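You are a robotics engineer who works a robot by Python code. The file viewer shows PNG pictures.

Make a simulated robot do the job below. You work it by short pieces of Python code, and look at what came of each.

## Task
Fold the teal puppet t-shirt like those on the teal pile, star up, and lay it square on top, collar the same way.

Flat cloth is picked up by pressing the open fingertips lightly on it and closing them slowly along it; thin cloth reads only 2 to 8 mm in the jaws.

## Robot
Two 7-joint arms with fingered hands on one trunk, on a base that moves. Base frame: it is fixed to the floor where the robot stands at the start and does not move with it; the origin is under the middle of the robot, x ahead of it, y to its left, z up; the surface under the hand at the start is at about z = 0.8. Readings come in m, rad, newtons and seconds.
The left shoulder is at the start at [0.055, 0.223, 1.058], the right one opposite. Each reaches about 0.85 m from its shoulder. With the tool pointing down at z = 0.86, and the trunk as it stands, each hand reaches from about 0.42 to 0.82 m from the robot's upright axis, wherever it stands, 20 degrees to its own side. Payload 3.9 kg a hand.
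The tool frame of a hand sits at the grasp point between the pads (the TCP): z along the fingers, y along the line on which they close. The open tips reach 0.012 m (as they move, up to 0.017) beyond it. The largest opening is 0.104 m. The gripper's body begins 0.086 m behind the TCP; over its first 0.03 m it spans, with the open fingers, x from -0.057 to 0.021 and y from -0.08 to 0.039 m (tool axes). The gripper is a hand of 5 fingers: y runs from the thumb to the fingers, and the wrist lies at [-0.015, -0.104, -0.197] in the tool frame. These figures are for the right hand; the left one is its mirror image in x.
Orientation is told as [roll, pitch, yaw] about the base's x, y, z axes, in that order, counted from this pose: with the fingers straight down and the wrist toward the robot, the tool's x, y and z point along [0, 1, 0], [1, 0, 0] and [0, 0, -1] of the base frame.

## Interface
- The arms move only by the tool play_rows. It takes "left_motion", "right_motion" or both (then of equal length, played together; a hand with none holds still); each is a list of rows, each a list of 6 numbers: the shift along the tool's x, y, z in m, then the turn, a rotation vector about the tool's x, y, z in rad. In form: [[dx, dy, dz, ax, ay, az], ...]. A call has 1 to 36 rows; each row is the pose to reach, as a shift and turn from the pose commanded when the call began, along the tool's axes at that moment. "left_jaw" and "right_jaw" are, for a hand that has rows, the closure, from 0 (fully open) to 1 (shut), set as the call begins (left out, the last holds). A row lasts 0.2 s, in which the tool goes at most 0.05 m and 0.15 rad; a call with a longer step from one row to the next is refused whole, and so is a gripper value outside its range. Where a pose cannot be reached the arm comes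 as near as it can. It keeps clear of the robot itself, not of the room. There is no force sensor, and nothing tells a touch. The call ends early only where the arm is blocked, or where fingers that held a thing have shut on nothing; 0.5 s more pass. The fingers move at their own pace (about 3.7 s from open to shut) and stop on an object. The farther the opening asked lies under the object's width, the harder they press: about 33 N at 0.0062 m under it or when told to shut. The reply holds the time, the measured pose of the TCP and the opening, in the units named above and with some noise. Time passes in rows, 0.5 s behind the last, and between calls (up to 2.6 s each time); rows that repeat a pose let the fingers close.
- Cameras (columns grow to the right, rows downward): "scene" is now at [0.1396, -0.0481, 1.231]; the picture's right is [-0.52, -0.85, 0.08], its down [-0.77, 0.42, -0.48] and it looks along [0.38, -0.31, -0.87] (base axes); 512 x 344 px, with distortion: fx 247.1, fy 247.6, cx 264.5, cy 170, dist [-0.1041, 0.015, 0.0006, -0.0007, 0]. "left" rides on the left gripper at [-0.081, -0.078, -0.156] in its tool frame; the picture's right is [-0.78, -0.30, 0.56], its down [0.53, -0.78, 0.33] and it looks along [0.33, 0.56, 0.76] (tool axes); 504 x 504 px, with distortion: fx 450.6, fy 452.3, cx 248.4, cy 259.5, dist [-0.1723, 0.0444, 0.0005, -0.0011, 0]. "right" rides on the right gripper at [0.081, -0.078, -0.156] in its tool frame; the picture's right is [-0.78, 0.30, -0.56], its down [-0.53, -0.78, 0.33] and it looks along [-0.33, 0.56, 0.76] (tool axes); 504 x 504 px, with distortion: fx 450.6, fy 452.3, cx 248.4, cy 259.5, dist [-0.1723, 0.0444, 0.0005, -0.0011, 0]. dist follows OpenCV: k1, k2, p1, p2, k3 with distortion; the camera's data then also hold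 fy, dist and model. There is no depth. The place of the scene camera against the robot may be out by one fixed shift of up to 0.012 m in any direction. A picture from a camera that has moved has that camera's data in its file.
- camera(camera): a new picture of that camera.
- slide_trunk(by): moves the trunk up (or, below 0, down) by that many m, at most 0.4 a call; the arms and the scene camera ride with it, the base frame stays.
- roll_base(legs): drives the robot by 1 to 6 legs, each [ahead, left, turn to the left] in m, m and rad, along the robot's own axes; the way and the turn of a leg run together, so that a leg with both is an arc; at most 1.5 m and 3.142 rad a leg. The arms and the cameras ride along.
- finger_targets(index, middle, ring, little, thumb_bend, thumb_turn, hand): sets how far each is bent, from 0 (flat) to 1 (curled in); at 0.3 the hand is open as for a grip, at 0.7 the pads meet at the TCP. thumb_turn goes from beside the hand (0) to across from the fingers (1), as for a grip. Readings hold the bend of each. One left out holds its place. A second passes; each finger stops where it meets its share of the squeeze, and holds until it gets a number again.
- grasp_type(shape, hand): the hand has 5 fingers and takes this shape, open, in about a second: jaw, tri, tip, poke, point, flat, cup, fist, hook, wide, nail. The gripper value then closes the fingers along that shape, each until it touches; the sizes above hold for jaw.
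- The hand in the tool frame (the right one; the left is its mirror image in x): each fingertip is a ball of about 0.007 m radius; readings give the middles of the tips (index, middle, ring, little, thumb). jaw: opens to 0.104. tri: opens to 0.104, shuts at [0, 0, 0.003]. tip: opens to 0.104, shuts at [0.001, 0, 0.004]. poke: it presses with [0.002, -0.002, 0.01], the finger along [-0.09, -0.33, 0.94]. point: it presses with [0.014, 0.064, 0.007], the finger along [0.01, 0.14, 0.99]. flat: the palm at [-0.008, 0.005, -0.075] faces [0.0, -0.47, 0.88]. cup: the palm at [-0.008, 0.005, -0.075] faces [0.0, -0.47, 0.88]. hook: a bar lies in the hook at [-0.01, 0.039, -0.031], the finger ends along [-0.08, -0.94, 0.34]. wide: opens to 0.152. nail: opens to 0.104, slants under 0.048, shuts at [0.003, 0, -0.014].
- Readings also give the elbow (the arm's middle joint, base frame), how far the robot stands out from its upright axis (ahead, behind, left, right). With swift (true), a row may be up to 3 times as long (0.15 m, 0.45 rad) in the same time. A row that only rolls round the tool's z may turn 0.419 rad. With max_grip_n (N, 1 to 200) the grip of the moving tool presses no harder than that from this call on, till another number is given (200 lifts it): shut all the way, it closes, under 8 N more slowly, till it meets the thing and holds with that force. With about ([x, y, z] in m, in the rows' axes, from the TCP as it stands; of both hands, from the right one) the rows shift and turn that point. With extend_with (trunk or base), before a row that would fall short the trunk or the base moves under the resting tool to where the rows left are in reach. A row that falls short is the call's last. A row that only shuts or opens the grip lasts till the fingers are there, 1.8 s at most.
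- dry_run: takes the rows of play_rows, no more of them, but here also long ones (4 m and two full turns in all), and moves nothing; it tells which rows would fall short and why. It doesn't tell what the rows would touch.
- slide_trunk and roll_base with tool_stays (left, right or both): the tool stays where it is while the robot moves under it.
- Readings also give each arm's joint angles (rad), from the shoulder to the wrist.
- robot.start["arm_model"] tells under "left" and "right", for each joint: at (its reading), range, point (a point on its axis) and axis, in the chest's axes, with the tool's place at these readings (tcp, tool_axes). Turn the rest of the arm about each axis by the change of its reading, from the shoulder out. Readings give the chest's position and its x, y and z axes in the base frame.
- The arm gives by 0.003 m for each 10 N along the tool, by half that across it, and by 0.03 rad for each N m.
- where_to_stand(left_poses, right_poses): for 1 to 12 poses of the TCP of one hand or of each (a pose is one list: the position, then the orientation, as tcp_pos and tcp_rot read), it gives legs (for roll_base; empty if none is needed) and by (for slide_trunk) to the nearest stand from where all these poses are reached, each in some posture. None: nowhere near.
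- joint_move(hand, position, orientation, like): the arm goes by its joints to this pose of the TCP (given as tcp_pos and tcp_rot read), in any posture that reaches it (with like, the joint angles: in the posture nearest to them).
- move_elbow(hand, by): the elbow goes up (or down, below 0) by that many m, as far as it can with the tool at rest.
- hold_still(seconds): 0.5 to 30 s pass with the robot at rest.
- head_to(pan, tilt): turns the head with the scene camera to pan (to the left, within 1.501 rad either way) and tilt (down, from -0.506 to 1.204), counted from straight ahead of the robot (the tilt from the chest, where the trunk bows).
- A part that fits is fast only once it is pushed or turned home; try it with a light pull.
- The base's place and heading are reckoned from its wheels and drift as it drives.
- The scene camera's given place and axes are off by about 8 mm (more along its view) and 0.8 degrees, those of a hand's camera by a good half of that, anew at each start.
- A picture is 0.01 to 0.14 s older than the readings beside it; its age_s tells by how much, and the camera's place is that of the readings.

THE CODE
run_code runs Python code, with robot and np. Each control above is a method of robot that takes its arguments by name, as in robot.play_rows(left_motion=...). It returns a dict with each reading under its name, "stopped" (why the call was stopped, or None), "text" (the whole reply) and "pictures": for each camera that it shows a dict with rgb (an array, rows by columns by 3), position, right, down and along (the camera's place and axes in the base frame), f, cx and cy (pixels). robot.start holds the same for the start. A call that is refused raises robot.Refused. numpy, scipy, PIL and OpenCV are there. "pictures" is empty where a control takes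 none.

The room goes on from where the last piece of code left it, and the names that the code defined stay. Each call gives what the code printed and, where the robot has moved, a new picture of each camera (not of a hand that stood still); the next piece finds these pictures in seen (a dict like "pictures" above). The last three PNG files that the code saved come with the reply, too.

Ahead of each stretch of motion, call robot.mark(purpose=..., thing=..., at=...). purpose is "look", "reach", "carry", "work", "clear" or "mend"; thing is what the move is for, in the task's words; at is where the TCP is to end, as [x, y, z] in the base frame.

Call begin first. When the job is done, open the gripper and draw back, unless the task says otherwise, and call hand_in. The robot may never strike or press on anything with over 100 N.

Request:
begin()

```text
The code runs in /workdir/runs/start0.
t: 0.0
left_tcp_pos: [0.4989, -0.0232, 1.0308]
left_tcp_rot: [0.002, 0.002, 0.0]
left_gripper_width: 0.1037
left_shape: jaw
left_bend: [0.3, 0.3, 0.3, 0.3, 0.3, 0.97]
left_fingertips: [[-0.006, 0.0575, 0.0033], [0.0109, 0.0593, 0.0041], [0.0281, 0.0597, -0.0003], [0.0432, 0.0572, -0.0194], [-0.0006, -0.0597, 0.0015]]
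left_joint angles: [2.065, 0.26, -1.414, 1.716, 1.285, -1.682, 1.414]
left_elbow: [0.358, 0.288, 1.167]
right_tcp_pos: [0.3885, -0.4222, 1.0246]
right_tcp_rot: [0.002, 0.002, 0.0]
right_gripper_width: 0.1037
right_shape: jaw
right_bend: [0.3, 0.3, 0.3, 0.3, 0.3, 0.97]
right_fingertips: [[0.0063, 0.0585, 0.0027], [-0.0108, 0.0591, 0.0033], [-0.0279, 0.059, 0.0002], [-0.0423, 0.0577, -0.0198], [-0.0001, -0.059, 0.0017]]
right_joint angles: [0.449, 1.424, 0.436, 2.086, 1.489, -1.705, 0.452]
right_elbow: [0.084, -0.548, 1.025]
trunk travel left (down, up): [-0.181, 0.21]
robot x, y, heading: [0.0004, -0.0031, 0.006]
stands out: [0.58, 0.42, 0.35, 0.62]
chest position: [0.0169, -0.0021, 1.0635]
chest axes: [[0.9874, 0.0004, -0.1585], [-0.0001, 1.0, 0.002], [0.1585, -0.0019, 0.9874]]
head pan, tilt: [-0.55, 0.929]
at 0 s; pictures: scene, right, left
```

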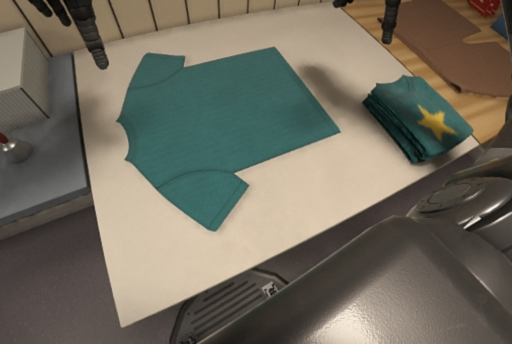

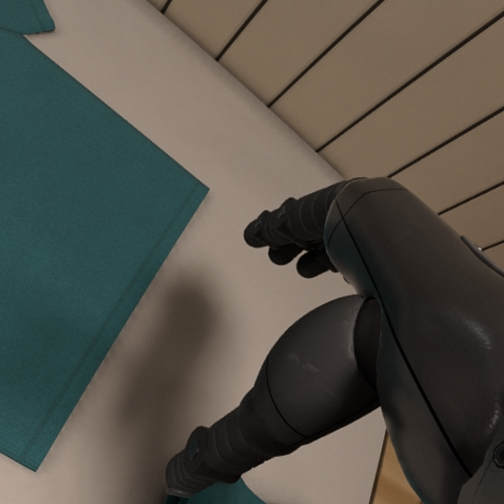

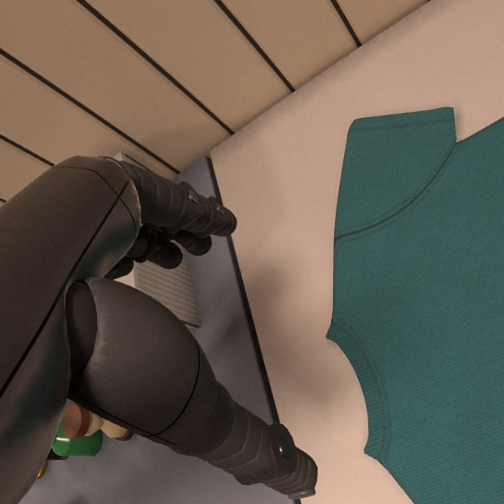

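```python
import cv2, json
from PIL import Image
s=robot.start
print(s.keys())
for k,p in s['pictures'].items():
    print(k,{a:(b if a!='rgb' else b.shape) for a,b in p.items()})
print(s['arm_model'])
im=s['pictures']['scene']['rgb']
Image.fromarray(im).resize((1536,1032),Image.BICUBIC).save('a.png')
Image.fromarray(im[60:180,345:490]).resize((145*8,120*8),Image.BICUBIC).save('b.png')
```

```text
dict_keys(['stopped', 'text', 't', 'left_tcp_pos', 'left_tcp_rot', 'left_gripper_width', 'left_shape', 'left_bend', 'left_fingertips', 'left_joint angles', 'left_elbow', 'right_tcp_pos', 'right_tcp_rot', 'right_gripper_width', 'right_shape', 'right_bend', 'right_fingertips', 'right_joint angles', 'right_elbow', 'trunk travel left (down, up)', 'robot x, y, heading', 'stands out', 'chest position', 'chest axes', 'head pan, tilt', 'pictures', 'arm_model'])
scene {'position': array([ 0.1396, -0.0481,  1.231 ]), 'right': array([-0.5164, -0.8525,  0.0812]), 'down': array([-0.7685,  0.4195, -0.4831]), 'along': array([ 0.3778, -0.3119, -0.8718]), 'f': 247.1, 'cx': 264.5, 'cy': 170.0, 'fy': 247.6, 'dist': array([-0.1041,  0.015 ,  0.0006, -0.0007,  0.    ]), 'model': 'radial', 'age_s': 0.039, 'rgb': (344, 512, 3)}
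right {'position': array([ 0.3123, -0.3414,  1.1807]), 'right': array([ 0.2984, -0.777 ,  0.5543]), 'down': array([-0.7767, -0.5352, -0.3321]), 'along': array([ 0.5547, -0.3315, -0.7632]), 'f': 450.6, 'cx': 248.4, 'cy': 259.5, 'fy': 452.3, 'dist': array([-0.1723,  0.0444,  0.0005, -0.0011,  0.    ]), 'model': 'radial', 'age_s': 0.034, 'rgb': (504, 504, 3)}
left {'position': array([ 0.4207, -0.1051,  1.1878]), 'right': array([-0.2963, -0.7756, -0.5574]), 'down': array([-0.7782,  0.5344, -0.33  ]), 'along': array([ 0.5538,  0.3359, -0.7619]), 'f': 450.6, 'cx': 248.4, 'cy': 259.5, 'fy': 452.3, 'dist': array([-0.1723,  0.0444,  0.0005, -0.0011,  0.    ]), 'model': 'radial', 'age_s': 0.05, 'rgb': (504, 504, 3)}
{'left': {'at': [2.06525, 0.26075, -1.41407, 1.71479, 1.28421, -1.68302, 1.41441], 'range': [[-1.15192, 2.96706], [-0.40143, 2.56563], [-2.56563, 2.56563], [0.03491, 2.51327], [-2.86234, 2.86234], [-2.00713, 2.00713], [-3.00197, 3.00197]], 'point': [[0.0387, 0.1556, 0.0002], [0.0387, 0.2252, 0.0], [0.1222, 0.2505, 0.0451], [0.3201, 0.2907, 0.1556], [0.3399, 0.1981, 0.184], [0.3452, -0.0036, 0.2234], [0.3849, -0.0037, 0.1853]], 'axis': [[-0.0003, -1.0, 0.002], [-0.4756, 0.0019, 0.8797], [-0.85, -0.2584, -0.459], [0.5051, -0.1527, -0.8495], [-0.0258, 0.9811, -0.1917], [-0.6847, -0.1571, -0.7117], [-0.7209, 0.0022, 0.6931]], 'slides': [False, False, False, False, False, False, False], 'tcp': [0.4796, -0.0191, 0.0452], 'tool_axes': [[0.0007, 1.0, -0.0025], [0.9873, -0.0003, 0.1586], [0.1586, -0.0025, -0.9873]]}, 'right': {'at': [0.44925, 1.42349, 0.43563, 2.08549, 1.48807, -1.70588, 0.45221], 'range': [[-1.15192, 2.96706], [-0.40143, 2.56563], [-2.56563, 2.56563], [0.03491, 2.51327], [-2.86234, 2.86234], [-2.00713, 2.00713], [-3.00197, 3.00197]], 'point': [[0.0386, -0.1514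, 0.0008], [0.0385, -0.2209, 0.0009], [0.0448, -0.3182, -0.0119], [0.0721, -0.5463, -0.0263], [0.1298, -0.5221, 0.0501], [0.2369, -0.4328, 0.2012], [0.2766, -0.4329, 0.1631]], 'axis': [[-0.0003, -1.0, 0.002], [-0.9002, -0.0006, -0.4354], [0.0636, -0.9895, -0.1301], [-0.7704, -0.1315, 0.6238], [0.5209, 0.4343, 0.7349], [0.3026, -0.8989, 0.3168], [0.7208, -0.0016, -0.6932]], 'slides': [False, False, False, False, False, False, False], 'tcp': [0.3713, -0.4182, 0.023], 'tool_axes': [[0.0003, 1.0, -0.002], [0.9874, 0.0, 0.1585], [0.1585, -0.002, -0.9874]]}}
at 0 s; pictures: a.png, b.png
```

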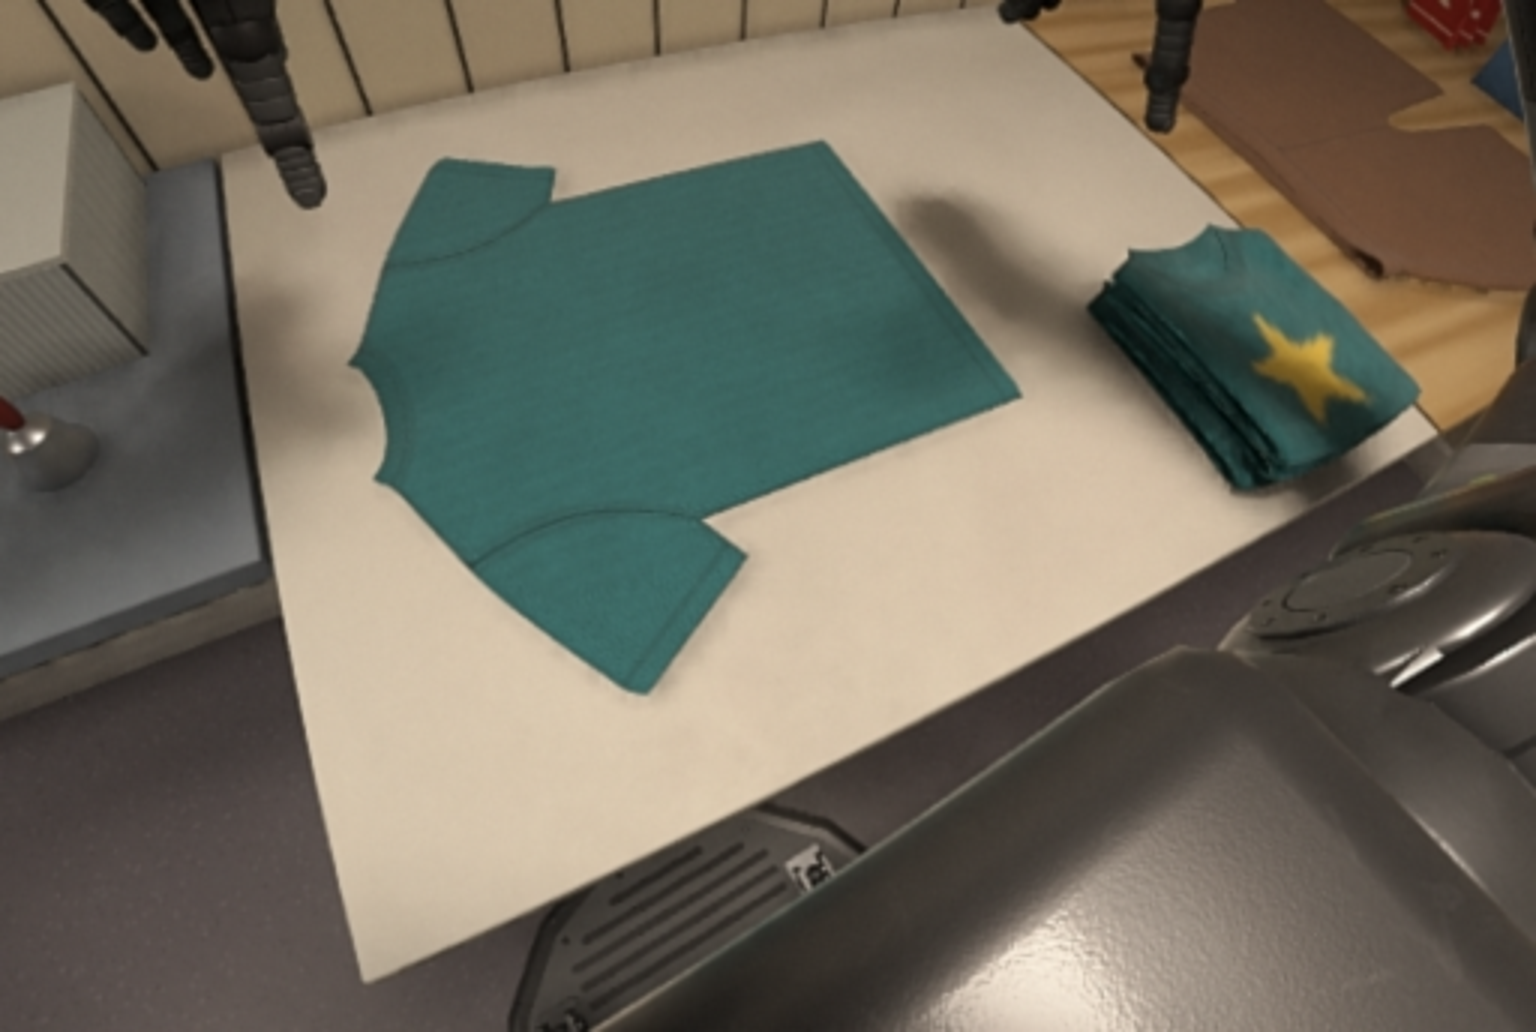

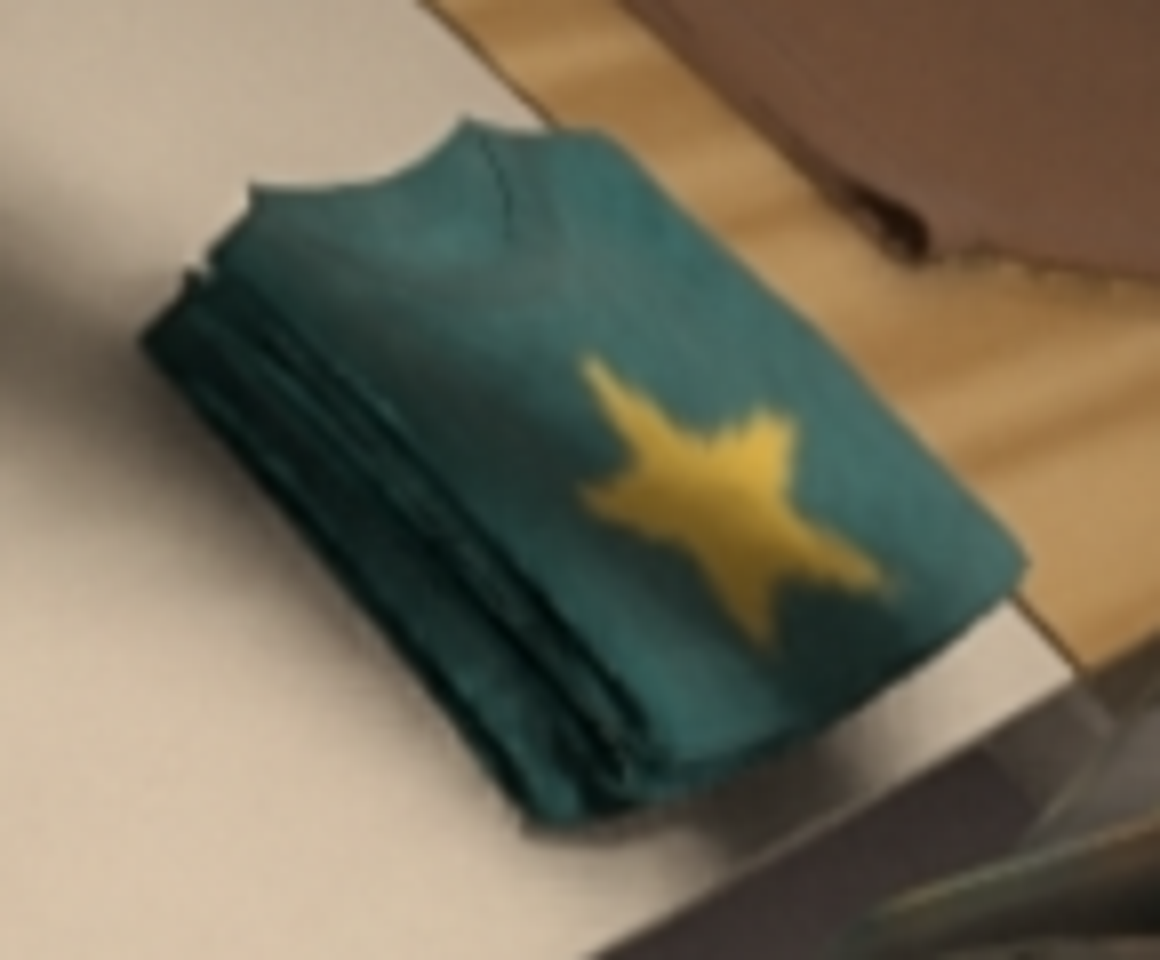

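```python
def K(p): return np.array([[p['f'],0,p['cx']],[0,p['fy'],p['cy']],[0,0,1.]])
def Rc(p): return np.array([p['right'],p['down'],p['along']])
def ray(p,uv):
    u=cv2.undistortPointsIter(np.array(uv,float).reshape(-1,1,2),K(p),p['dist'],None,None,(3,100,1e-9)).reshape(-1,2)
    d=np.c_[u,np.ones(len(u))]@Rc(p)
    return d/np.linalg.norm(d,axis=1,keepdims=True)
def onz(p,uv,z=0.8):
    d=ray(p,uv); t=(z-p['position'][2])/d[:,2]
    return p['position']+d*t[:,None]
def proj(p,X):
    X=np.array(X,float).reshape(-1,3)
    c=(X-p['position'])@Rc(p).T
    x=c[:,0]/c[:,2];y=c[:,1]/c[:,2];r2=x*x+y*y
    k1,k2,p1,p2,k3=p['dist']
    f=1+k1*r2+k2*r2**2+k3*r2**3
    xd=x*f+2*p1*x*y+p2*(r2+2*x*x); yd=y*f+p1*(r2+2*y*y)+2*p2*x*y
    uv=np.c_[p['f']*xd+p['cx'],p['fy']*yd+p['cy']]
    uv[(c[:,2]<=0.01)|(r2>3.5)]=-1000
    return uv
def tri(obs):
    A=np.zeros((3,3));b=np.zeros(3);L=[]
    for p,uv in obs:
        d=ray(p,uv)[0];M=np.eye(3)-np.outer(d,d);A+=M;b+=M@p['position'];L.append((M,p['position']))
    X=np.linalg.solve(A,b)
    return X,[float(np.linalg.norm(M@(X-o))) for M,o in L]
def ortho(p,z=0.8,xr=(0.0,0.7),yr=(-0.7,0.2),res=0.0008,grid=0.05,gain=1.0):
    xs=np.arange(xr[1],xr[0],-res);ys=np.arange(yr[1],yr[0],-res)
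    Y,X=np.meshgrid(ys,xs)
    uv=proj(p,np.c_[X.ravel(),Y.ravel(),np.full(X.size,z)]).astype(np.float32)
    o=cv2.remap(np.ascontiguousarray(p['rgb']),uv[:,0].reshape(X.shape),uv[:,1].reshape(X.shape),cv2.INTER_CUBIC)
    o=np.clip(o.astype(float)*gain,0,255).astype(np.uint8)
    if grid:
        g=o.copy()
        for x in np.arange(np.ceil(xr[0]/grid)*grid,xr[1],grid):
            r=int(round((xr[1]-x)/res));cv2.line(g,(0,r),(o.shape[1],r),(255,255,255),1);cv2.putText(o,'%.2f'%x,(2,r-2),0,0.45,(255,0,0),1);cv2.putText(g,'%.2f'%x,(2,r-2),0,0.45,(255,0,0),1)
        for y in np.arange(np.ceil(yr[0]/grid)*grid,yr[1],grid):
            c=int(round((yr[1]-y)/res));cv2.line(g,(c,0),(c,o.shape[0]),(255,255,255),1);cv2.putText(o,'%.2f'%y,(c+2,12),0,0.45,(255,0,0),1);cv2.putText(g,'%.2f'%y,(c+2,12),0,0.45,(255,0,0),1)
        o=(0.75*o+0.25*g).astype(np.uint8)
    return o
def save(a,n): Image.fromarray(a).save(n)
np.set_printoptions(precision=4,suppress=True,linewidth=160)
P0=s['pictures']
save(ortho(P0['scene']),'a.png');save(ortho(P0['left']),'b.png');save(ortho(P0['right']),'c.png')
S=P0['scene'];L=P0['left'];R=P0['right']
for n,o in dict(hemfar=[(S,(274.3,46.8)),(R,(209,188))],hemnear=[(S,(340.3,132)),(R,(36,471))],colfar=[(S,(116,120.5)),(L,(326.5,336))],colnear=[(S,(124.5,159.5)),(L,(364.5,452))],slv=[(S,(184.7,56)),(L,(453.5,107.5)),(R,(54,30))],slv2=[(S,(147,52.5)),(L,(353,119))]).items():
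    print(n,tri(o))
```

```text
hemfar (array([ 0.6369, -0.4264,  0.8116]), [0.006278162807423013, 0.006278162807423113])
hemnear (array([ 0.3196, -0.4018,  0.8098]), [0.0049361903129665485, 0.004936190312966453])
colfar (array([0.5711, 0.0163, 0.8176]), [0.003600657379724187, 0.0036006573797241303])
colnear (array([0.4662, 0.026 , 0.818 ]), [0.0037234093043397322, 0.003723409304339735])
slv (array([ 0.6979, -0.194 ,  0.8136]), [0.010226806496069756, 0.005920922979283726, 0.012146716632482814])
slv2 (array([ 0.7645, -0.1106,  0.8181]), [0.0039399312353532775, 0.003939931235353204])
at 0 s; pictures: a.png, b.png, c.png
```

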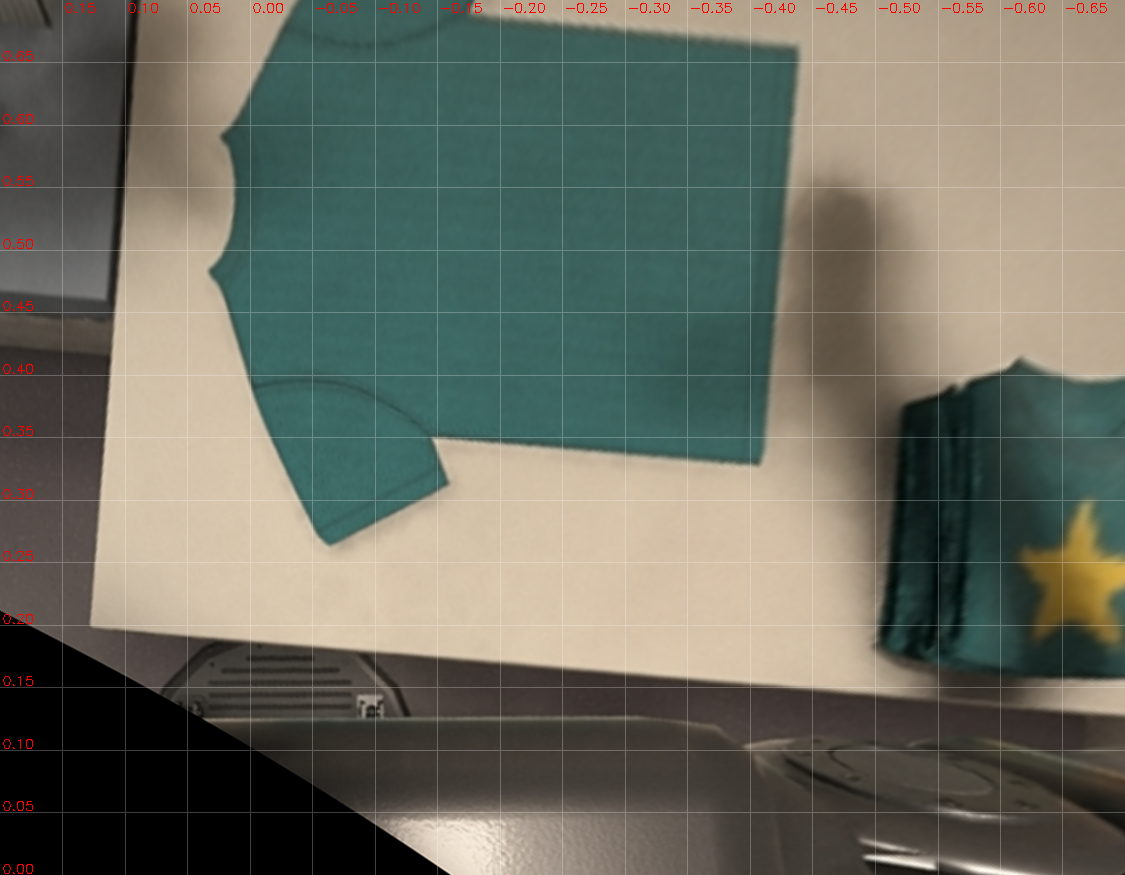

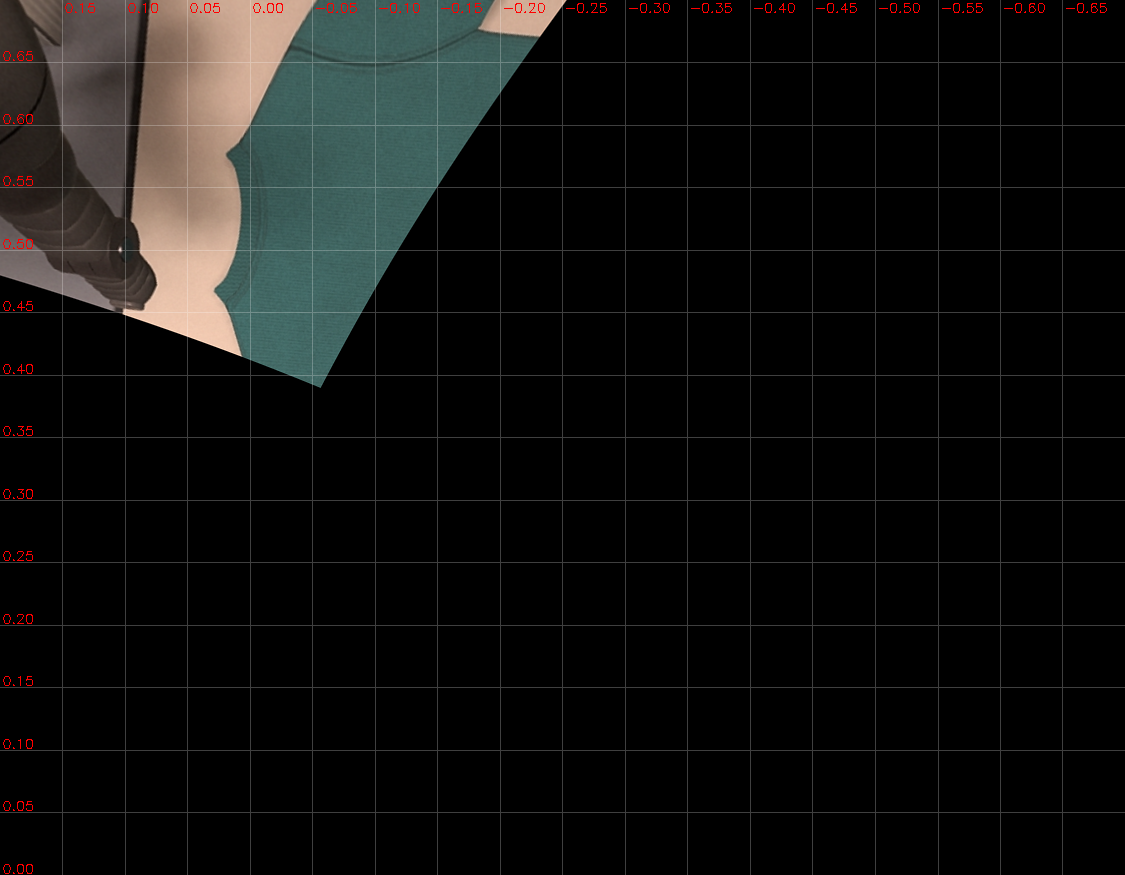

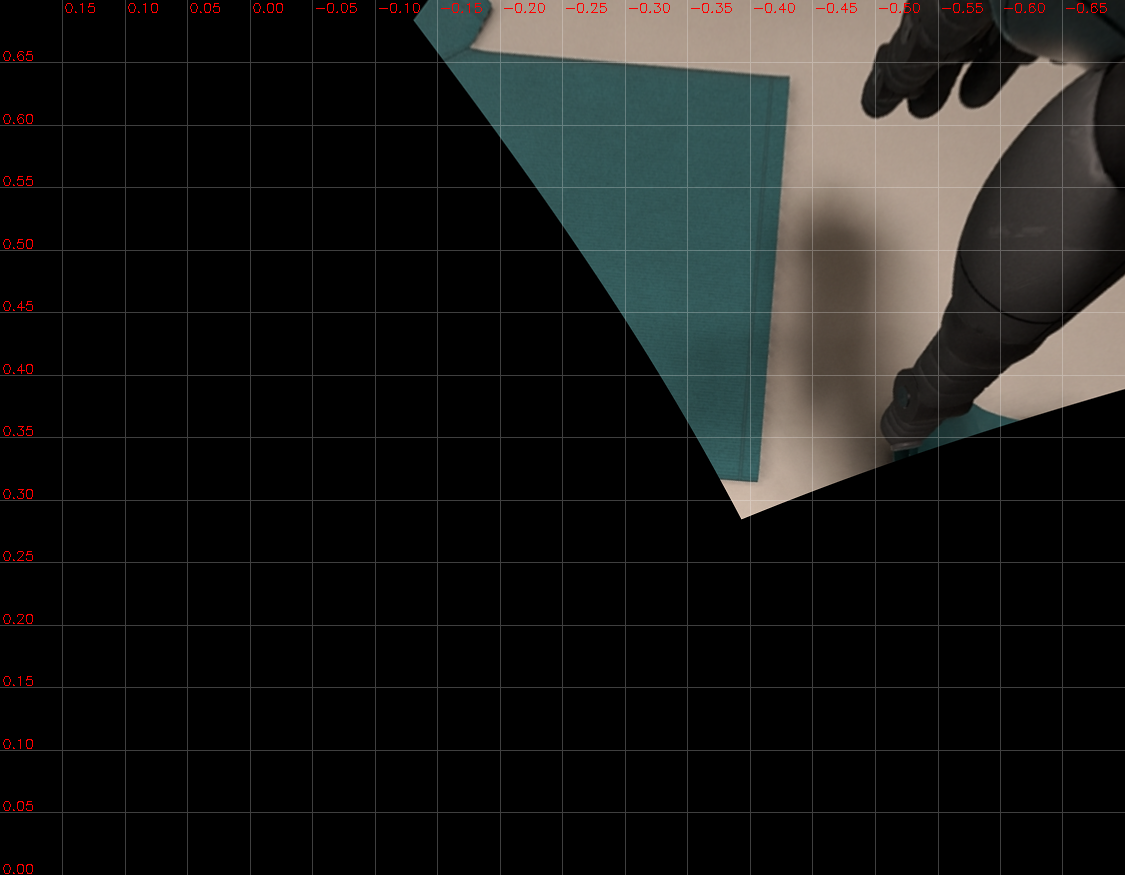

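```python
def avgpic(c,n=6):
    ps=[robot.camera(camera=c)['pictures'][c] for _ in range(n)]
    p=dict(ps[-1]);p['rgb']=np.clip(np.mean([q['rgb'].astype(float) for q in ps],0)+.5,0,255).astype(np.uint8)
    for k in ['position','right','down','along']: p[k]=np.mean([q[k] for q in ps],0)
    return p
S0=avgpic('scene');L0=avgpic('left');R0=avgpic('right')
robot.mark(purpose='look',thing='teal pile',at=[0.3885,-0.4222,1.0246])
r=robot.head_to(pan=-1.0,tilt=0.8)
print(r['text'])
S1=avgpic('scene')
print({k:v for k,v in S1.items() if k!='rgb'})
Image.fromarray(S1['rgb']).resize((1536,1032),Image.BICUBIC).save('a.png')
save(ortho(S1,z=0.85,xr=(0.05,0.5),yr=(-0.8,-0.35),res=0.0005,gain=1.4),'b.png')
```

```text
t: 1.3
left_tcp_pos: [0.499, -0.0229, 1.0306]
left_tcp_rot: [0.002, 0.002, 0.0]
left_gripper_width: 0.1037
left_shape: jaw
left_bend: [0.3, 0.3, 0.3, 0.3, 0.3, 0.97]
left_fingertips: [[-0.006, 0.0575, 0.0033], [0.0109, 0.0593, 0.0041], [0.0281, 0.0597, -0.0003], [0.0432, 0.0572, -0.0194], [-0.0006, -0.0597, 0.0015]]
left_joint angles: [2.065, 0.26, -1.414, 1.714, 1.285, -1.684, 1.414]
left_elbow: [0.358, 0.288, 1.167]
right_tcp_pos: [0.3884, -0.422, 1.0247]
right_tcp_rot: [0.003, 0.002, 0.0]
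right_gripper_width: 0.1037
right_shape: jaw
right_bend: [0.3, 0.3, 0.3, 0.3, 0.3, 0.97]
right_fingertips: [[0.0063, 0.0585, 0.0027], [-0.0108, 0.0591, 0.0033], [-0.0279, 0.059, 0.0002], [-0.0423, 0.0577, -0.0198], [-0.0001, -0.059, 0.0017]]
right_joint angles: [0.45, 1.426, 0.435, 2.086, 1.491, -1.705, 0.454]
right_elbow: [0.084, -0.548, 1.025]
trunk travel left (down, up): [-0.181, 0.21]
robot x, y, heading: [0.0004, -0.0031, 0.006]
stands out: [0.58, 0.42, 0.35, 0.62]
chest position: [0.0169, -0.0021, 1.0635]
chest axes: [[0.9874, 0.0004, -0.1585], [-0.0001, 1.0, 0.002], [0.1585, -0.0019, 0.9874]]
head pan, tilt: [-0.998, 0.798]
{'position': array([ 0.1194, -0.0835,  1.2463]), 'right': array([-0.8301, -0.5418,  0.1322]), 'down': array([-0.4935,  0.6034, -0.6264]), 'along': array([ 0.2596, -0.5852, -0.7682]), 'f': 247.1, 'cx': 264.5, 'cy': 170.0, 'fy': 247.6, 'dist': array([-0.1041,  0.015 ,  0.0006, -0.0007,  0.    ]), 'model': 'radial', 'age_s': 0.044}
at 1 s; pictures: scene, a.png, b.png
```

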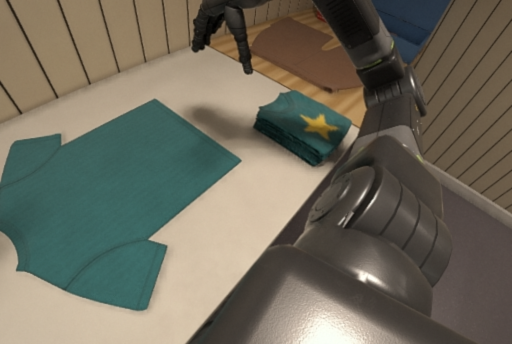

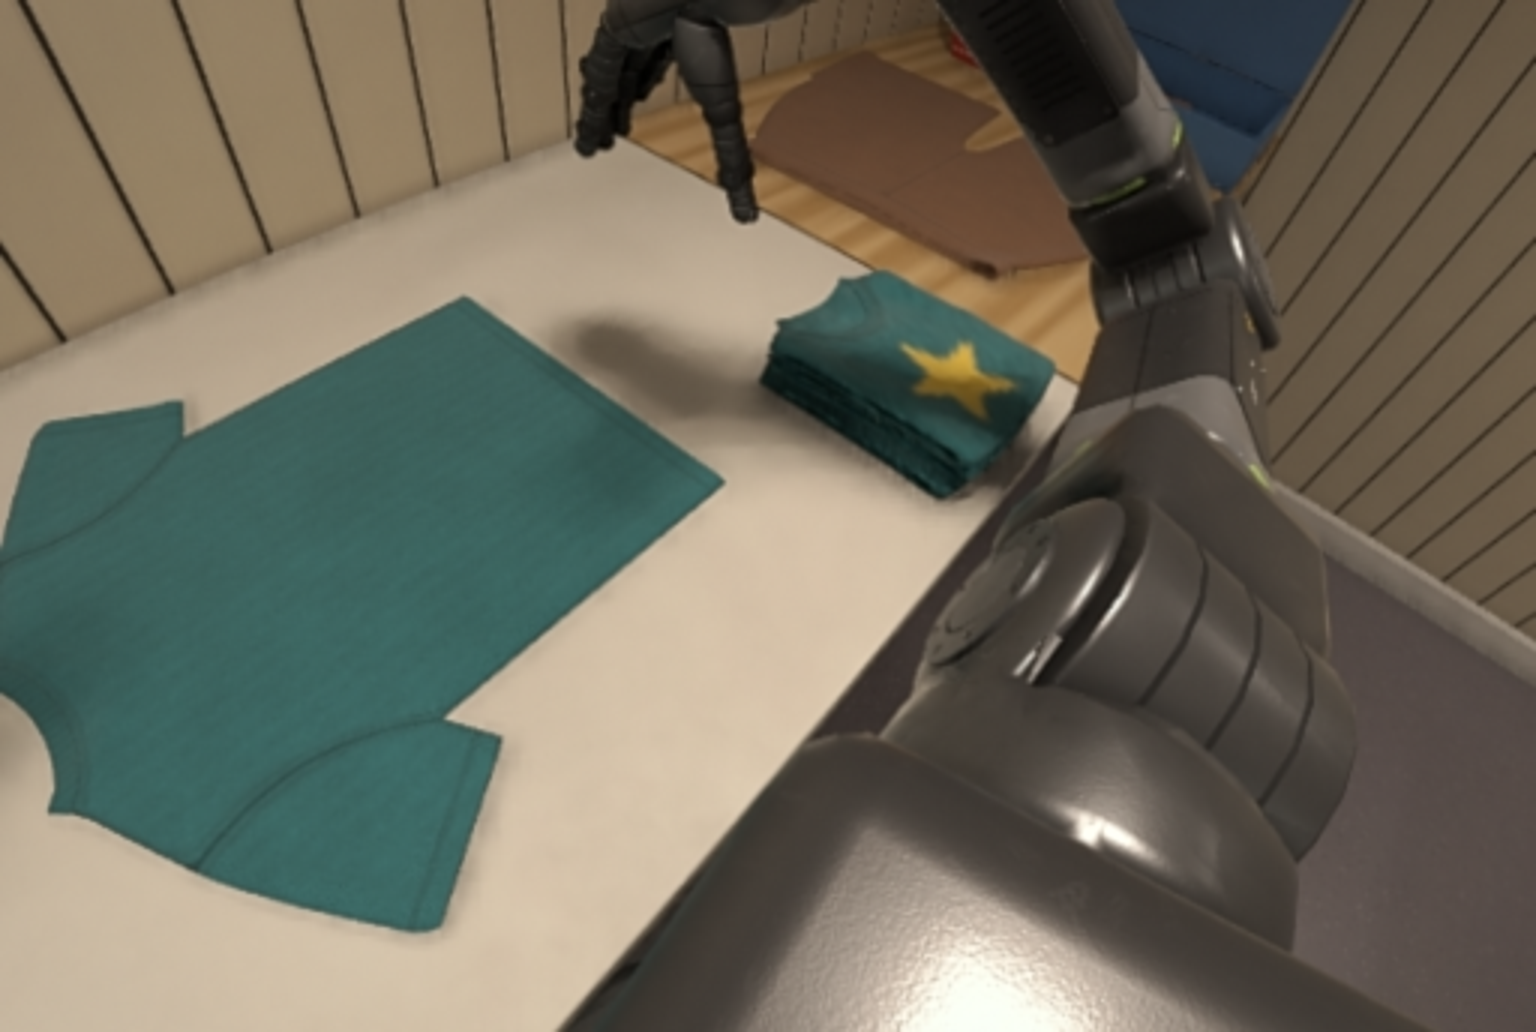

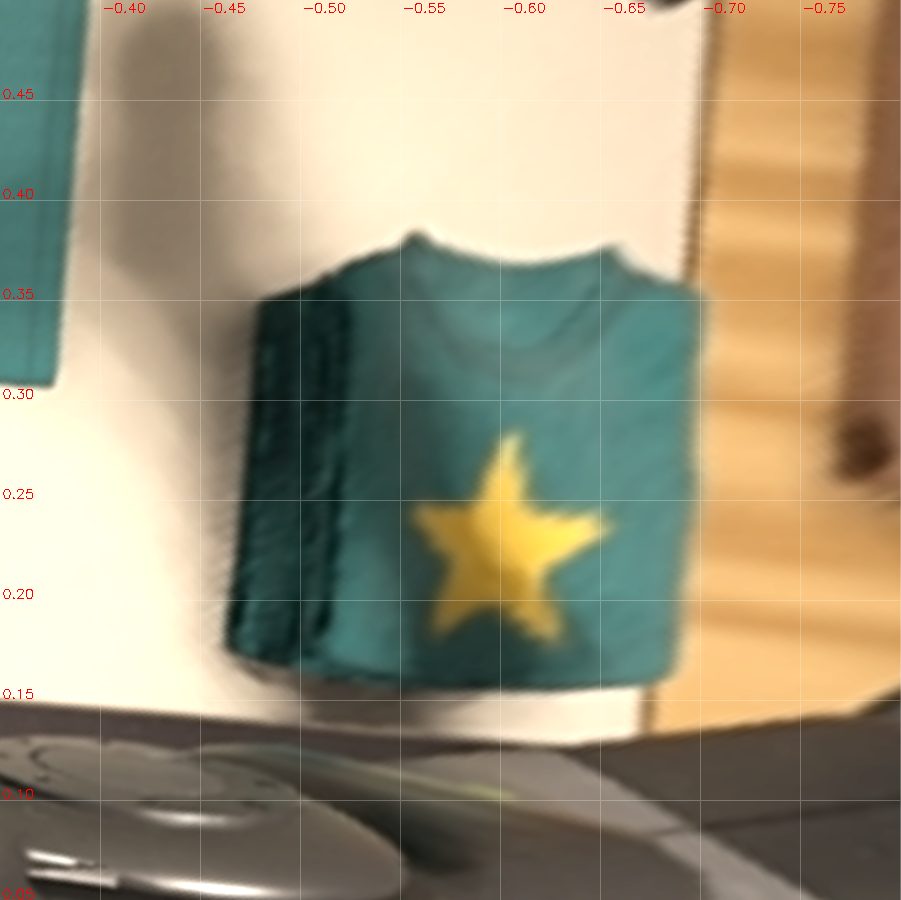

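```python
from scipy.spatial.transform import Rotation as Rot
from scipy.optimize import least_squares
def crops(p,pts,h=12,sc=10):
    out=[]
    for (u,v) in pts:
        M=np.array([[sc,0,-(u-h)*sc],[0,sc,-(v-h)*sc]],float)
        c=cv2.warpAffine(p['rgb'],M,(2*h*sc,2*h*sc),flags=cv2.INTER_CUBIC)
        cv2.drawMarker(c,(h*sc,h*sc),(255,0,0),cv2.MARKER_CROSS,12,1)
        cv2.putText(c,'%.1f,%.1f'%(u,v),(2,12),0,0.45,(255,255,0),1)
        out.append(c)
    while len(out)%5: out.append(np.zeros_like(out[0]))
    return np.vstack([np.hstack(out[i:i+5]) for i in range(0,len(out),5)])
obs0=dict(hemfar=(274.3,46.8),hemnear=(340.3,132),colfar=(116,120.5),colnear=(124.5,159.5),slvfarlo=(184.7,56),slvfarhi=(147,52.5),pitfar=(183.5,67),pitnear=(233.5,172.3),slvnearlo=(249,185),slvnearhi=(214.5,231.5))
obs1=dict(hemfar=(154.7,98.3),hemnear=(241,160.3),colnear=(16,270.3),slvfarlo=(60.3,133.5),slvfarhi=(13,141),pitfar=(61,145.5),pitnear=(148,239.3),slvnearlo=(167,245.7),slvnearhi=(145.5,310))
obsL=dict(colfar=(326.5,336),colnear=(364.5,452),slvfarlo=(453.5,107.5),slvfarhi=(353,119),pitfar=(456,142))
obsR=dict(hemfar=(209,188),hemnear=(36,471),slvfarlo=(54,30),pitfar=(24,35))
save(np.vstack([crops(S0,obs0.values()),crops(S1,obs1.values())]),'a.png')
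save(np.vstack([crops(L0,obsL.values()),crops(R0,obsR.values())]),'b.png')
print('floor/wall',onz(S1,[(426,160),(511,222)],0.0))
print('table',onz(S0,[(121,327),(73.5,52),(338,5),(479,143)],0.8))
R0m=np.array([[0,1,0],[1,0,0],[0,0,-1.]]).T
def rotm(rpy): return Rot.from_euler('xyz',rpy).as_matrix()@R0m
z=0.815
Lp=[[0.28,-0.11,z,0,0,-0.07],[0.57,-0.13,z+.01,0,0.4,-0.07],[0.73,-0.15,z,0,0,-0.07],[0.43,-0.12,z+.01,0,-0.6,-0.07]]
Rp=[[0.34,-0.39,z,0,0,-0.07],[0.47,-0.41,z+.01,0,0.4,-0.07],[0.62,-0.42,z,0,0,-0.07],[0.48,-0.41,z+.01,0,-0.6,-0.07]]
print(robot.where_to_stand(left_poses=Lp,right_poses=Rp)['text'])
```

```text
floor/wall [[-0.4337 -1.9654  0.    ]
 [-1.1655 -1.7936  0.    ]]
table [[ 0.1997  0.1278  0.8   ]
 [ 0.9022  0.0712  0.8   ]
 [ 0.7884 -0.7995  0.8   ]
 [ 0.1279 -0.7327  0.8   ]]
legs: [[0.15, -0.3, 0.0], [0.0, 0.0, -0.262]]
by: 0.2
at 1 s; pictures: scene, a.png, b.png
```

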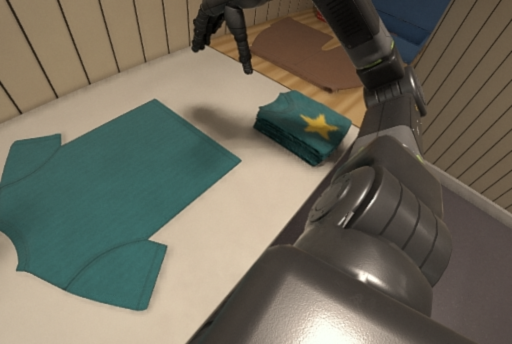

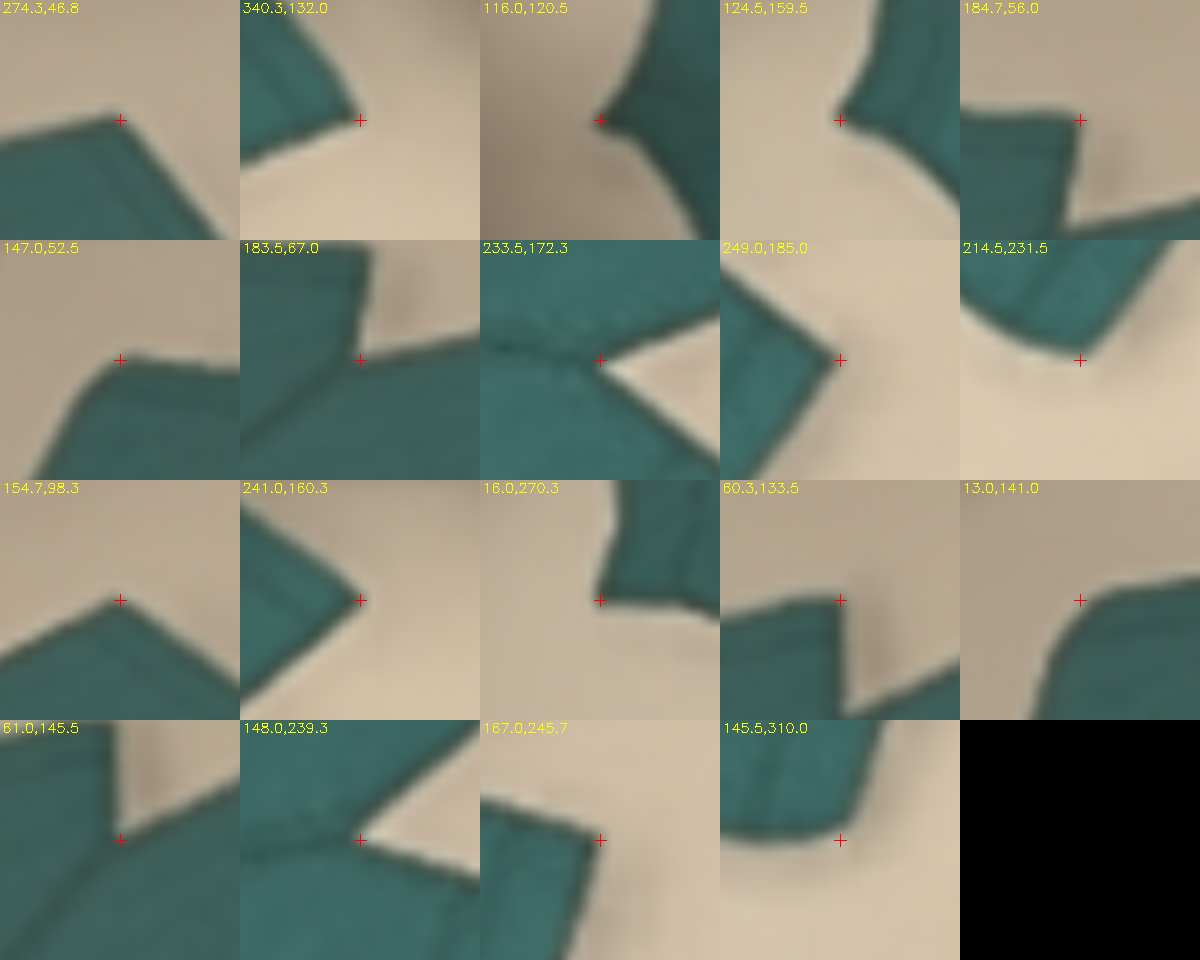

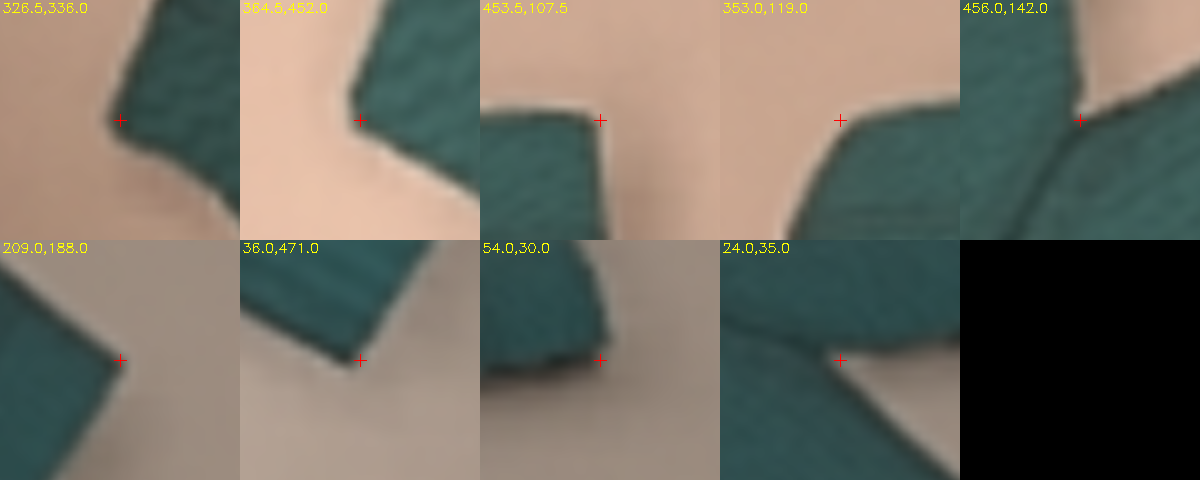

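```python
obsL.update(colfar=(325.3,336.8),colnear=(363.3,451.5),slvfarlo=(453,106.8),pitfar=(455.8,142.3))
obsR.update(hemfar=(209.6,188.4),hemnear=(35.5,472),slvfarlo=(55,29.8),pitfar=(21.8,34))
obs0.update(hemfar=(274.3,46.2),slvfarlo=(184.9,55.2),pitnear=(233.2,172.8),pitfar=(183,67.3),slvnearlo=(248.8,185))
obs1.update(colnear=(15.5,270.3),hemnear=(241.4,160.3),slvfarlo=(60.5,133.2),pitnear=(147.5,239.5))
for o in (obs0,obs1,obsL): o.pop('slvfarhi',None); o.pop('slvnearhi',None)
def corr(p,d):
    q=dict(p);Rm=Rc(p);q['position']=p['position']+np.array(d[:3])@Rm
    Rn=Rot.from_rotvec(d[3:]).as_matrix()@Rm
    q['right'],q['down'],q['along']=Rn
    return q
views=[('scene',S0,obs0),('scene',S1,obs1),('left',L0,obsL),('right',R0,obsR)]
def ba(views,flat,zprior=(0.803,0.01),verbose=True):
    names=sorted({k for _,_,o in views for k in o})
    X0=[]
    for n in names:
        c,p,o=[v for v in views if n in v[2]][0];X0.append(onz(p,o[n],0.803)[0])
    cams=['scene','left','right']
    sg={'scene':[.006,.006,.008,.008,.008,.008],'left':[.003,.003,.004,.0045,.0045,.0045]};sg['right']=sg['left']
    def f(x):
        r=[];D={c:x[6*i:6*i+6] for i,c in enumerate(cams)};zt=x[18];X=x[19:].reshape(-1,3)
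        for c in cams: r+=list(D[c]/sg[c])
        r.append((zt-zprior[0])/zprior[1])
        for c,p,o in views:
            q=corr(p,D[c])
            for n,uv in o.items(): r+=list((proj(q,X[names.index(n)])[0]-uv)/(0.5 if c=='scene' else 0.9))
        for n in flat:
            if n in names: r.append((X[names.index(n)][2]-zt)/0.001)
        return np.array(r)
    sol=least_squares(f,np.r_[np.zeros(18),0.803,np.ravel(X0)],x_scale=0.01)
    x=sol.x;sd=np.sqrt(np.diag(np.linalg.pinv(sol.jac.T@sol.jac)))
    D={c:x[6*i:6*i+6] for i,c in enumerate(cams)};X=dict(zip(names,x[19:].reshape(-1,3)))
    if verbose:
        print('cost',sol.cost,'z',x[18],sd[18]);[print(c,D[c]) for c in cams];[print(n,X[n],sd[19+3*i:22+3*i]) for i,n in enumerate(names)]
    return D,X
D,X=ba(views,['hemfar','hemnear','pitfar','pitnear'])
AM=s['arm_model']
def fk(h,q):
    m=AM[h];T=np.eye(4);pts=[]
    for i in range(7):
        a=np.array(m['axis'][i]);a=a/np.linalg.norm(a);p=np.array(m['point'][i]);Rm=Rot.from_rotvec(a*(q[i]-m['at'][i])).as_matrix()
        pts.append(T[:3,:3]@p+T[:3,3])
        A=np.eye(4);A[:3,:3]=Rm;A[:3,3]=p-Rm@p;T=T@A
    return T[:3,:3]@np.array(m['tcp'])+T[:3,3],T[:3,:3]@np.array(m['tool_axes']).T,np.array(pts)
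Cp=np.array(s['chest position']);Ca=np.array(s['chest axes']).T
for h in ['left','right']:
    p,Rm,pts=fk(h,s[h+'_joint angles']);print(Ca@p+Cp,(Ca@pts.T).T+Cp)
```

```text
cost 14.275070327762116 z 0.802302012225933 0.004515241665129986
scene [-0.0003  0.0038 -0.0008  0.007  -0.0111  0.0028]
left [0.0005 0.0038 0.0057 0.0046 0.001  0.0006]
right [ 0.0036 -0.002  -0.0034 -0.0026 -0.0032 -0.0068]
colfar [0.5695 0.0193 0.8079] [0.0043 0.0027 0.0052]
colnear [0.4653 0.0293 0.8071] [0.0035 0.0025 0.0051]
hemfar [ 0.6449 -0.4345  0.8025] [0.0049 0.0037 0.0046]
hemnear [ 0.3175 -0.4063  0.8021] [0.0023 0.0031 0.0045]
pitfar [ 0.6702 -0.1743  0.8023] [0.0047 0.0025 0.0045]
pitnear [ 0.3389 -0.1451  0.8022] [0.0025 0.002  0.0046]
slvfarlo [ 0.7036 -0.1942  0.8061] [0.0052 0.0026 0.0048]
slvnearlo [ 0.3021 -0.1582  0.8029] [0.0067 0.004  0.0156]
[ 0.497  -0.0217  1.0318] [[ 0.0551  0.1535  1.0579]
 [ 0.0551  0.2231  1.0578]
 [ 0.1447  0.2483  1.0891]
 [ 0.3577  0.2882  1.1669]
 [ 0.3816  0.1955  1.1916]
 [ 0.3927 -0.0063  1.2291]
 [ 0.4258 -0.0064  1.1852]]
[ 0.3872 -0.4199  1.0267] [[ 0.0552 -0.1535  1.0579]
 [ 0.0551 -0.223   1.0578]
 [ 0.0593 -0.3203  1.0441]
 [ 0.0839 -0.5483  1.0252]
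 [ 0.153  -0.5242  1.0915]
 [ 0.2826 -0.435   1.2239]
 [ 0.3158 -0.435   1.18  ]]
at 1 s; pictures: none, as the robot has not moved
```

```python
YAW=-0.083
eu=np.array([np.cos(YAW),np.sin(YAW),0]);ev=np.array([np.sin(YAW),-np.cos(YAW),0])  # u away from robot, v from collar to hem
O=np.array([0.5174,0.0243,0.0])
def W(u,v,z): return O+u*eu+v*ev+np.array([0,0,z])
def UV(X): X=np.atleast_2d(X);return np.c_[(X-O)@eu,(X-O)@ev,X[:,2]]
for n in X: print(n,UV(X[n]))
print('near hi',UV(onz(corr(S0,D['scene']),(214.5,231.5),0.806)),'far hi',UV(onz(corr(L0,D['left']),(353,119),0.806)))
AX={h:np.array(AM[h]['axis'])/np.linalg.norm(AM[h]['axis'],axis=1,keepdims=True) for h in AM}
def rod(a,t):
    Kx=np.array([[0,-a[2],a[1]],[a[2],0,-a[0]],[-a[1],a[0],0]]);return np.eye(3)+np.sin(t)*Kx+(1-np.cos(t))*Kx@Kx
def fkj(h,q):
    m=AM[h];Rr=np.eye(3);t=np.zeros(3);P=[];A=[]
    for i in range(7):
        p=np.array(m['point'][i]);P.append(Rr@p+t);A.append(Rr@AX[h][i])
        Rm=rod(AX[h][i],q[i]-m['at'][i]);t=t+Rr@(p-Rm@p);Rr=Rr@Rm
    tc=Rr@np.array(m['tcp'])+t;P=np.array(P);A=np.array(A)
    return tc,Rr@np.array(m['tool_axes']).T,np.vstack([np.cross(A,tc-P).T,A.T]),P
def ik(h,p,Rm,q0,it=60):
    rg=np.array(AM[h]['range']);q=np.array(q0,float);mid=rg.mean(1);hw=(rg[:,1]-rg[:,0])/2
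    for k in range(it):
        tc,Rt,J,P=fkj(h,q);e=np.r_[p-tc,0.3*Rot.from_matrix(Rm@Rt.T).as_rotvec()];J=J.copy();J[3:]*=0.3
        Ji=J.T@np.linalg.inv(J@J.T+1e-4*np.eye(6));g=-((q-mid)/hw)**5*0.3*(k<it-10)
        dq=Ji@e+(np.eye(7)-Ji@J)@g;dq*=min(1,0.3/(abs(dq).max()+1e-9));q=np.clip(q+dq,rg[:,0],rg[:,1])
    tc,Rt,J,P=fkj(h,q);e=np.r_[p-tc,0.3*Rot.from_matrix(Rm@Rt.T).as_rotvec()]
    return q,np.linalg.norm(e),np.minimum(q-rg[:,0],rg[:,1]-q),P
def test(h,pw,rpy,base,dz):
    B=Rot.from_euler('z',base[2]).as_matrix();cp=B@(Cp+[0,0,dz])+[base[0],base[1],0];ca=B@Ca
    q,e,mg,P=ik(h,ca.T@(pw-cp),ca.T@rotm(rpy),[1.2,0.8,-0.6,1.6,1.2,-1.2,1.0] if h=='left' else [1.2,0.8,-0.6,1.6,1.2,-1.2,1.0])
    return ('%5.2f/%d'%(mg.min(),mg.argmin()) if e<0.003 else ' X%.3f'%e)
z=0.815
poses=[('left',W(-0.21,0.12,z),[0,0,YAW]),('left',W(0.05,0.12,z+.02),[0,0.4,YAW]),('left',W(0.21,0.12,z),[0,0,YAW]),('left',W(-0.05,0.12,z+.01),[0,-0.6,YAW]),
('right',W(-0.14,0.42,z),[0,0,YAW]),('right',W(-0.02,0.42,z+.01),[0,0.4,YAW]),('right',W(0.14,0.42,z),[0,0,YAW]),('right',W(0.02,0.42,z+.01),[0,-0.6,YAW])]
for bx in [0.05,0,-0.05,-0.1]:
  for dz in [0,0.1,0.2]:
    print(bx,dz,[test(h,p,r,(bx,-0.22,YAW),dz) for h,p,r in poses])
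```

```text
colfar [[0.0524 0.0007 0.8079]]
colnear [[-0.0524 -0.0007  0.8071]]
hemfar [[0.1651 0.4467 0.8025]]
hemnear [[-0.1635  0.4457  0.8021]]
pitfar [[0.1687 0.1852 0.8023]]
pitnear [[-0.1638  0.1836  0.8022]]
slvfarlo [[0.2036 0.2023 0.8061]]
slvnearlo [[-0.1994  0.1998  0.8029]]
near hi [[-0.2561  0.1085  0.806 ]] far hi [[0.2599 0.1123 0.806 ]]
0.05 0 [' X0.243', ' 0.56/5', ' 0.75/5', ' X0.066', ' X0.110', ' 0.45/3', ' 0.66/5', ' 0.09/3']
0.05 0.1 [' X0.116', ' 0.63/5', ' 0.87/5', ' 0.14/3', ' X0.027', ' 0.51/3', ' 0.75/5', ' 0.31/3']
0.05 0.2 [' 0.09/3', ' 0.71/5', ' 0.79/1', ' 0.46/3', ' 0.21/3', ' 0.65/5', ' 0.89/1', ' 0.61/3']
0 0 [' X0.165', ' 0.57/5', ' 0.82/5', ' 0.01/3', ' X0.032', ' 0.56/5', ' 0.71/5', ' 0.24/3']
0 0.1 [' X0.064', ' 0.65/5', ' 0.78/1', ' 0.24/3', ' 0.07/3', ' 0.62/5', ' 0.82/5', ' 0.44/3']
0 0.2 [' 0.16/3', ' 0.74/5', ' 0.65/1', ' 0.55/3', ' 0.32/3', ' 0.69/5', ' 0.78/1', ' 0.73/3']
-0.05 0 [' X0.081', ' 0.58/5', ' 0.67/1', ' 0.15/3', ' 0.10/3', ' 0.58/5', ' 0.77/5', ' 0.41/3']
-0.05 0.1 [' X0.005', ' 0.66/5', ' 0.55/3', ' 0.36/3', ' 0.22/3', ' 0.64/5', ' 0.76/1', ' 0.60/3']
-0.05 0.2 [' 0.25/3', ' 0.78/5', ' X0.023', ' 0.66/3', ' 0.44/3', ' 0.72/5', ' 0.65/1', ' 0.82/1']
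-0.1 0 [' 0.00/3', ' 0.58/5', ' X0.022', ' 0.31/3', ' 0.27/3', ' 0.58/5', ' 0.66/1', ' 0.59/3']
-0.1 0.1 [' 0.13/3', ' 0.68/5', ' X0.038', ' 0.51/3', ' 0.38/3', ' 0.66/5', ' 0.59/1', ' 0.77/3']
-0.1 0.2 [' 0.36/3', ' 0.65/1', ' X0.091', ' 0.79/3', ' 0.59/3', ' 0.76/5', ' 0.14/3', ' 0.76/1']
at 1 s; pictures: none, as the robot has not moved
```

```python
def zoom(p,box,sc,gain=1.0,gamma=1.0):
    a=p['rgb'][box[1]:box[3],box[0]:box[2]].astype(float)/255
    a=(np.clip(a*gain,0,1)**gamma*255).astype(np.uint8)
    return cv2.resize(a,None,fx=sc,fy=sc,interpolation=cv2.INTER_CUBIC)
save(zoom(L0,(300,80,504,504),3,1.2,0.8),'a.png');save(zoom(R0,(0,330,280,504),4,1.5,0.7),'b.png');save(zoom(S1,(245,80,365,175),10,1.3,0.6),'c.png')
```

```text
at 1 s; pictures: a.png, b.png, c.png
```

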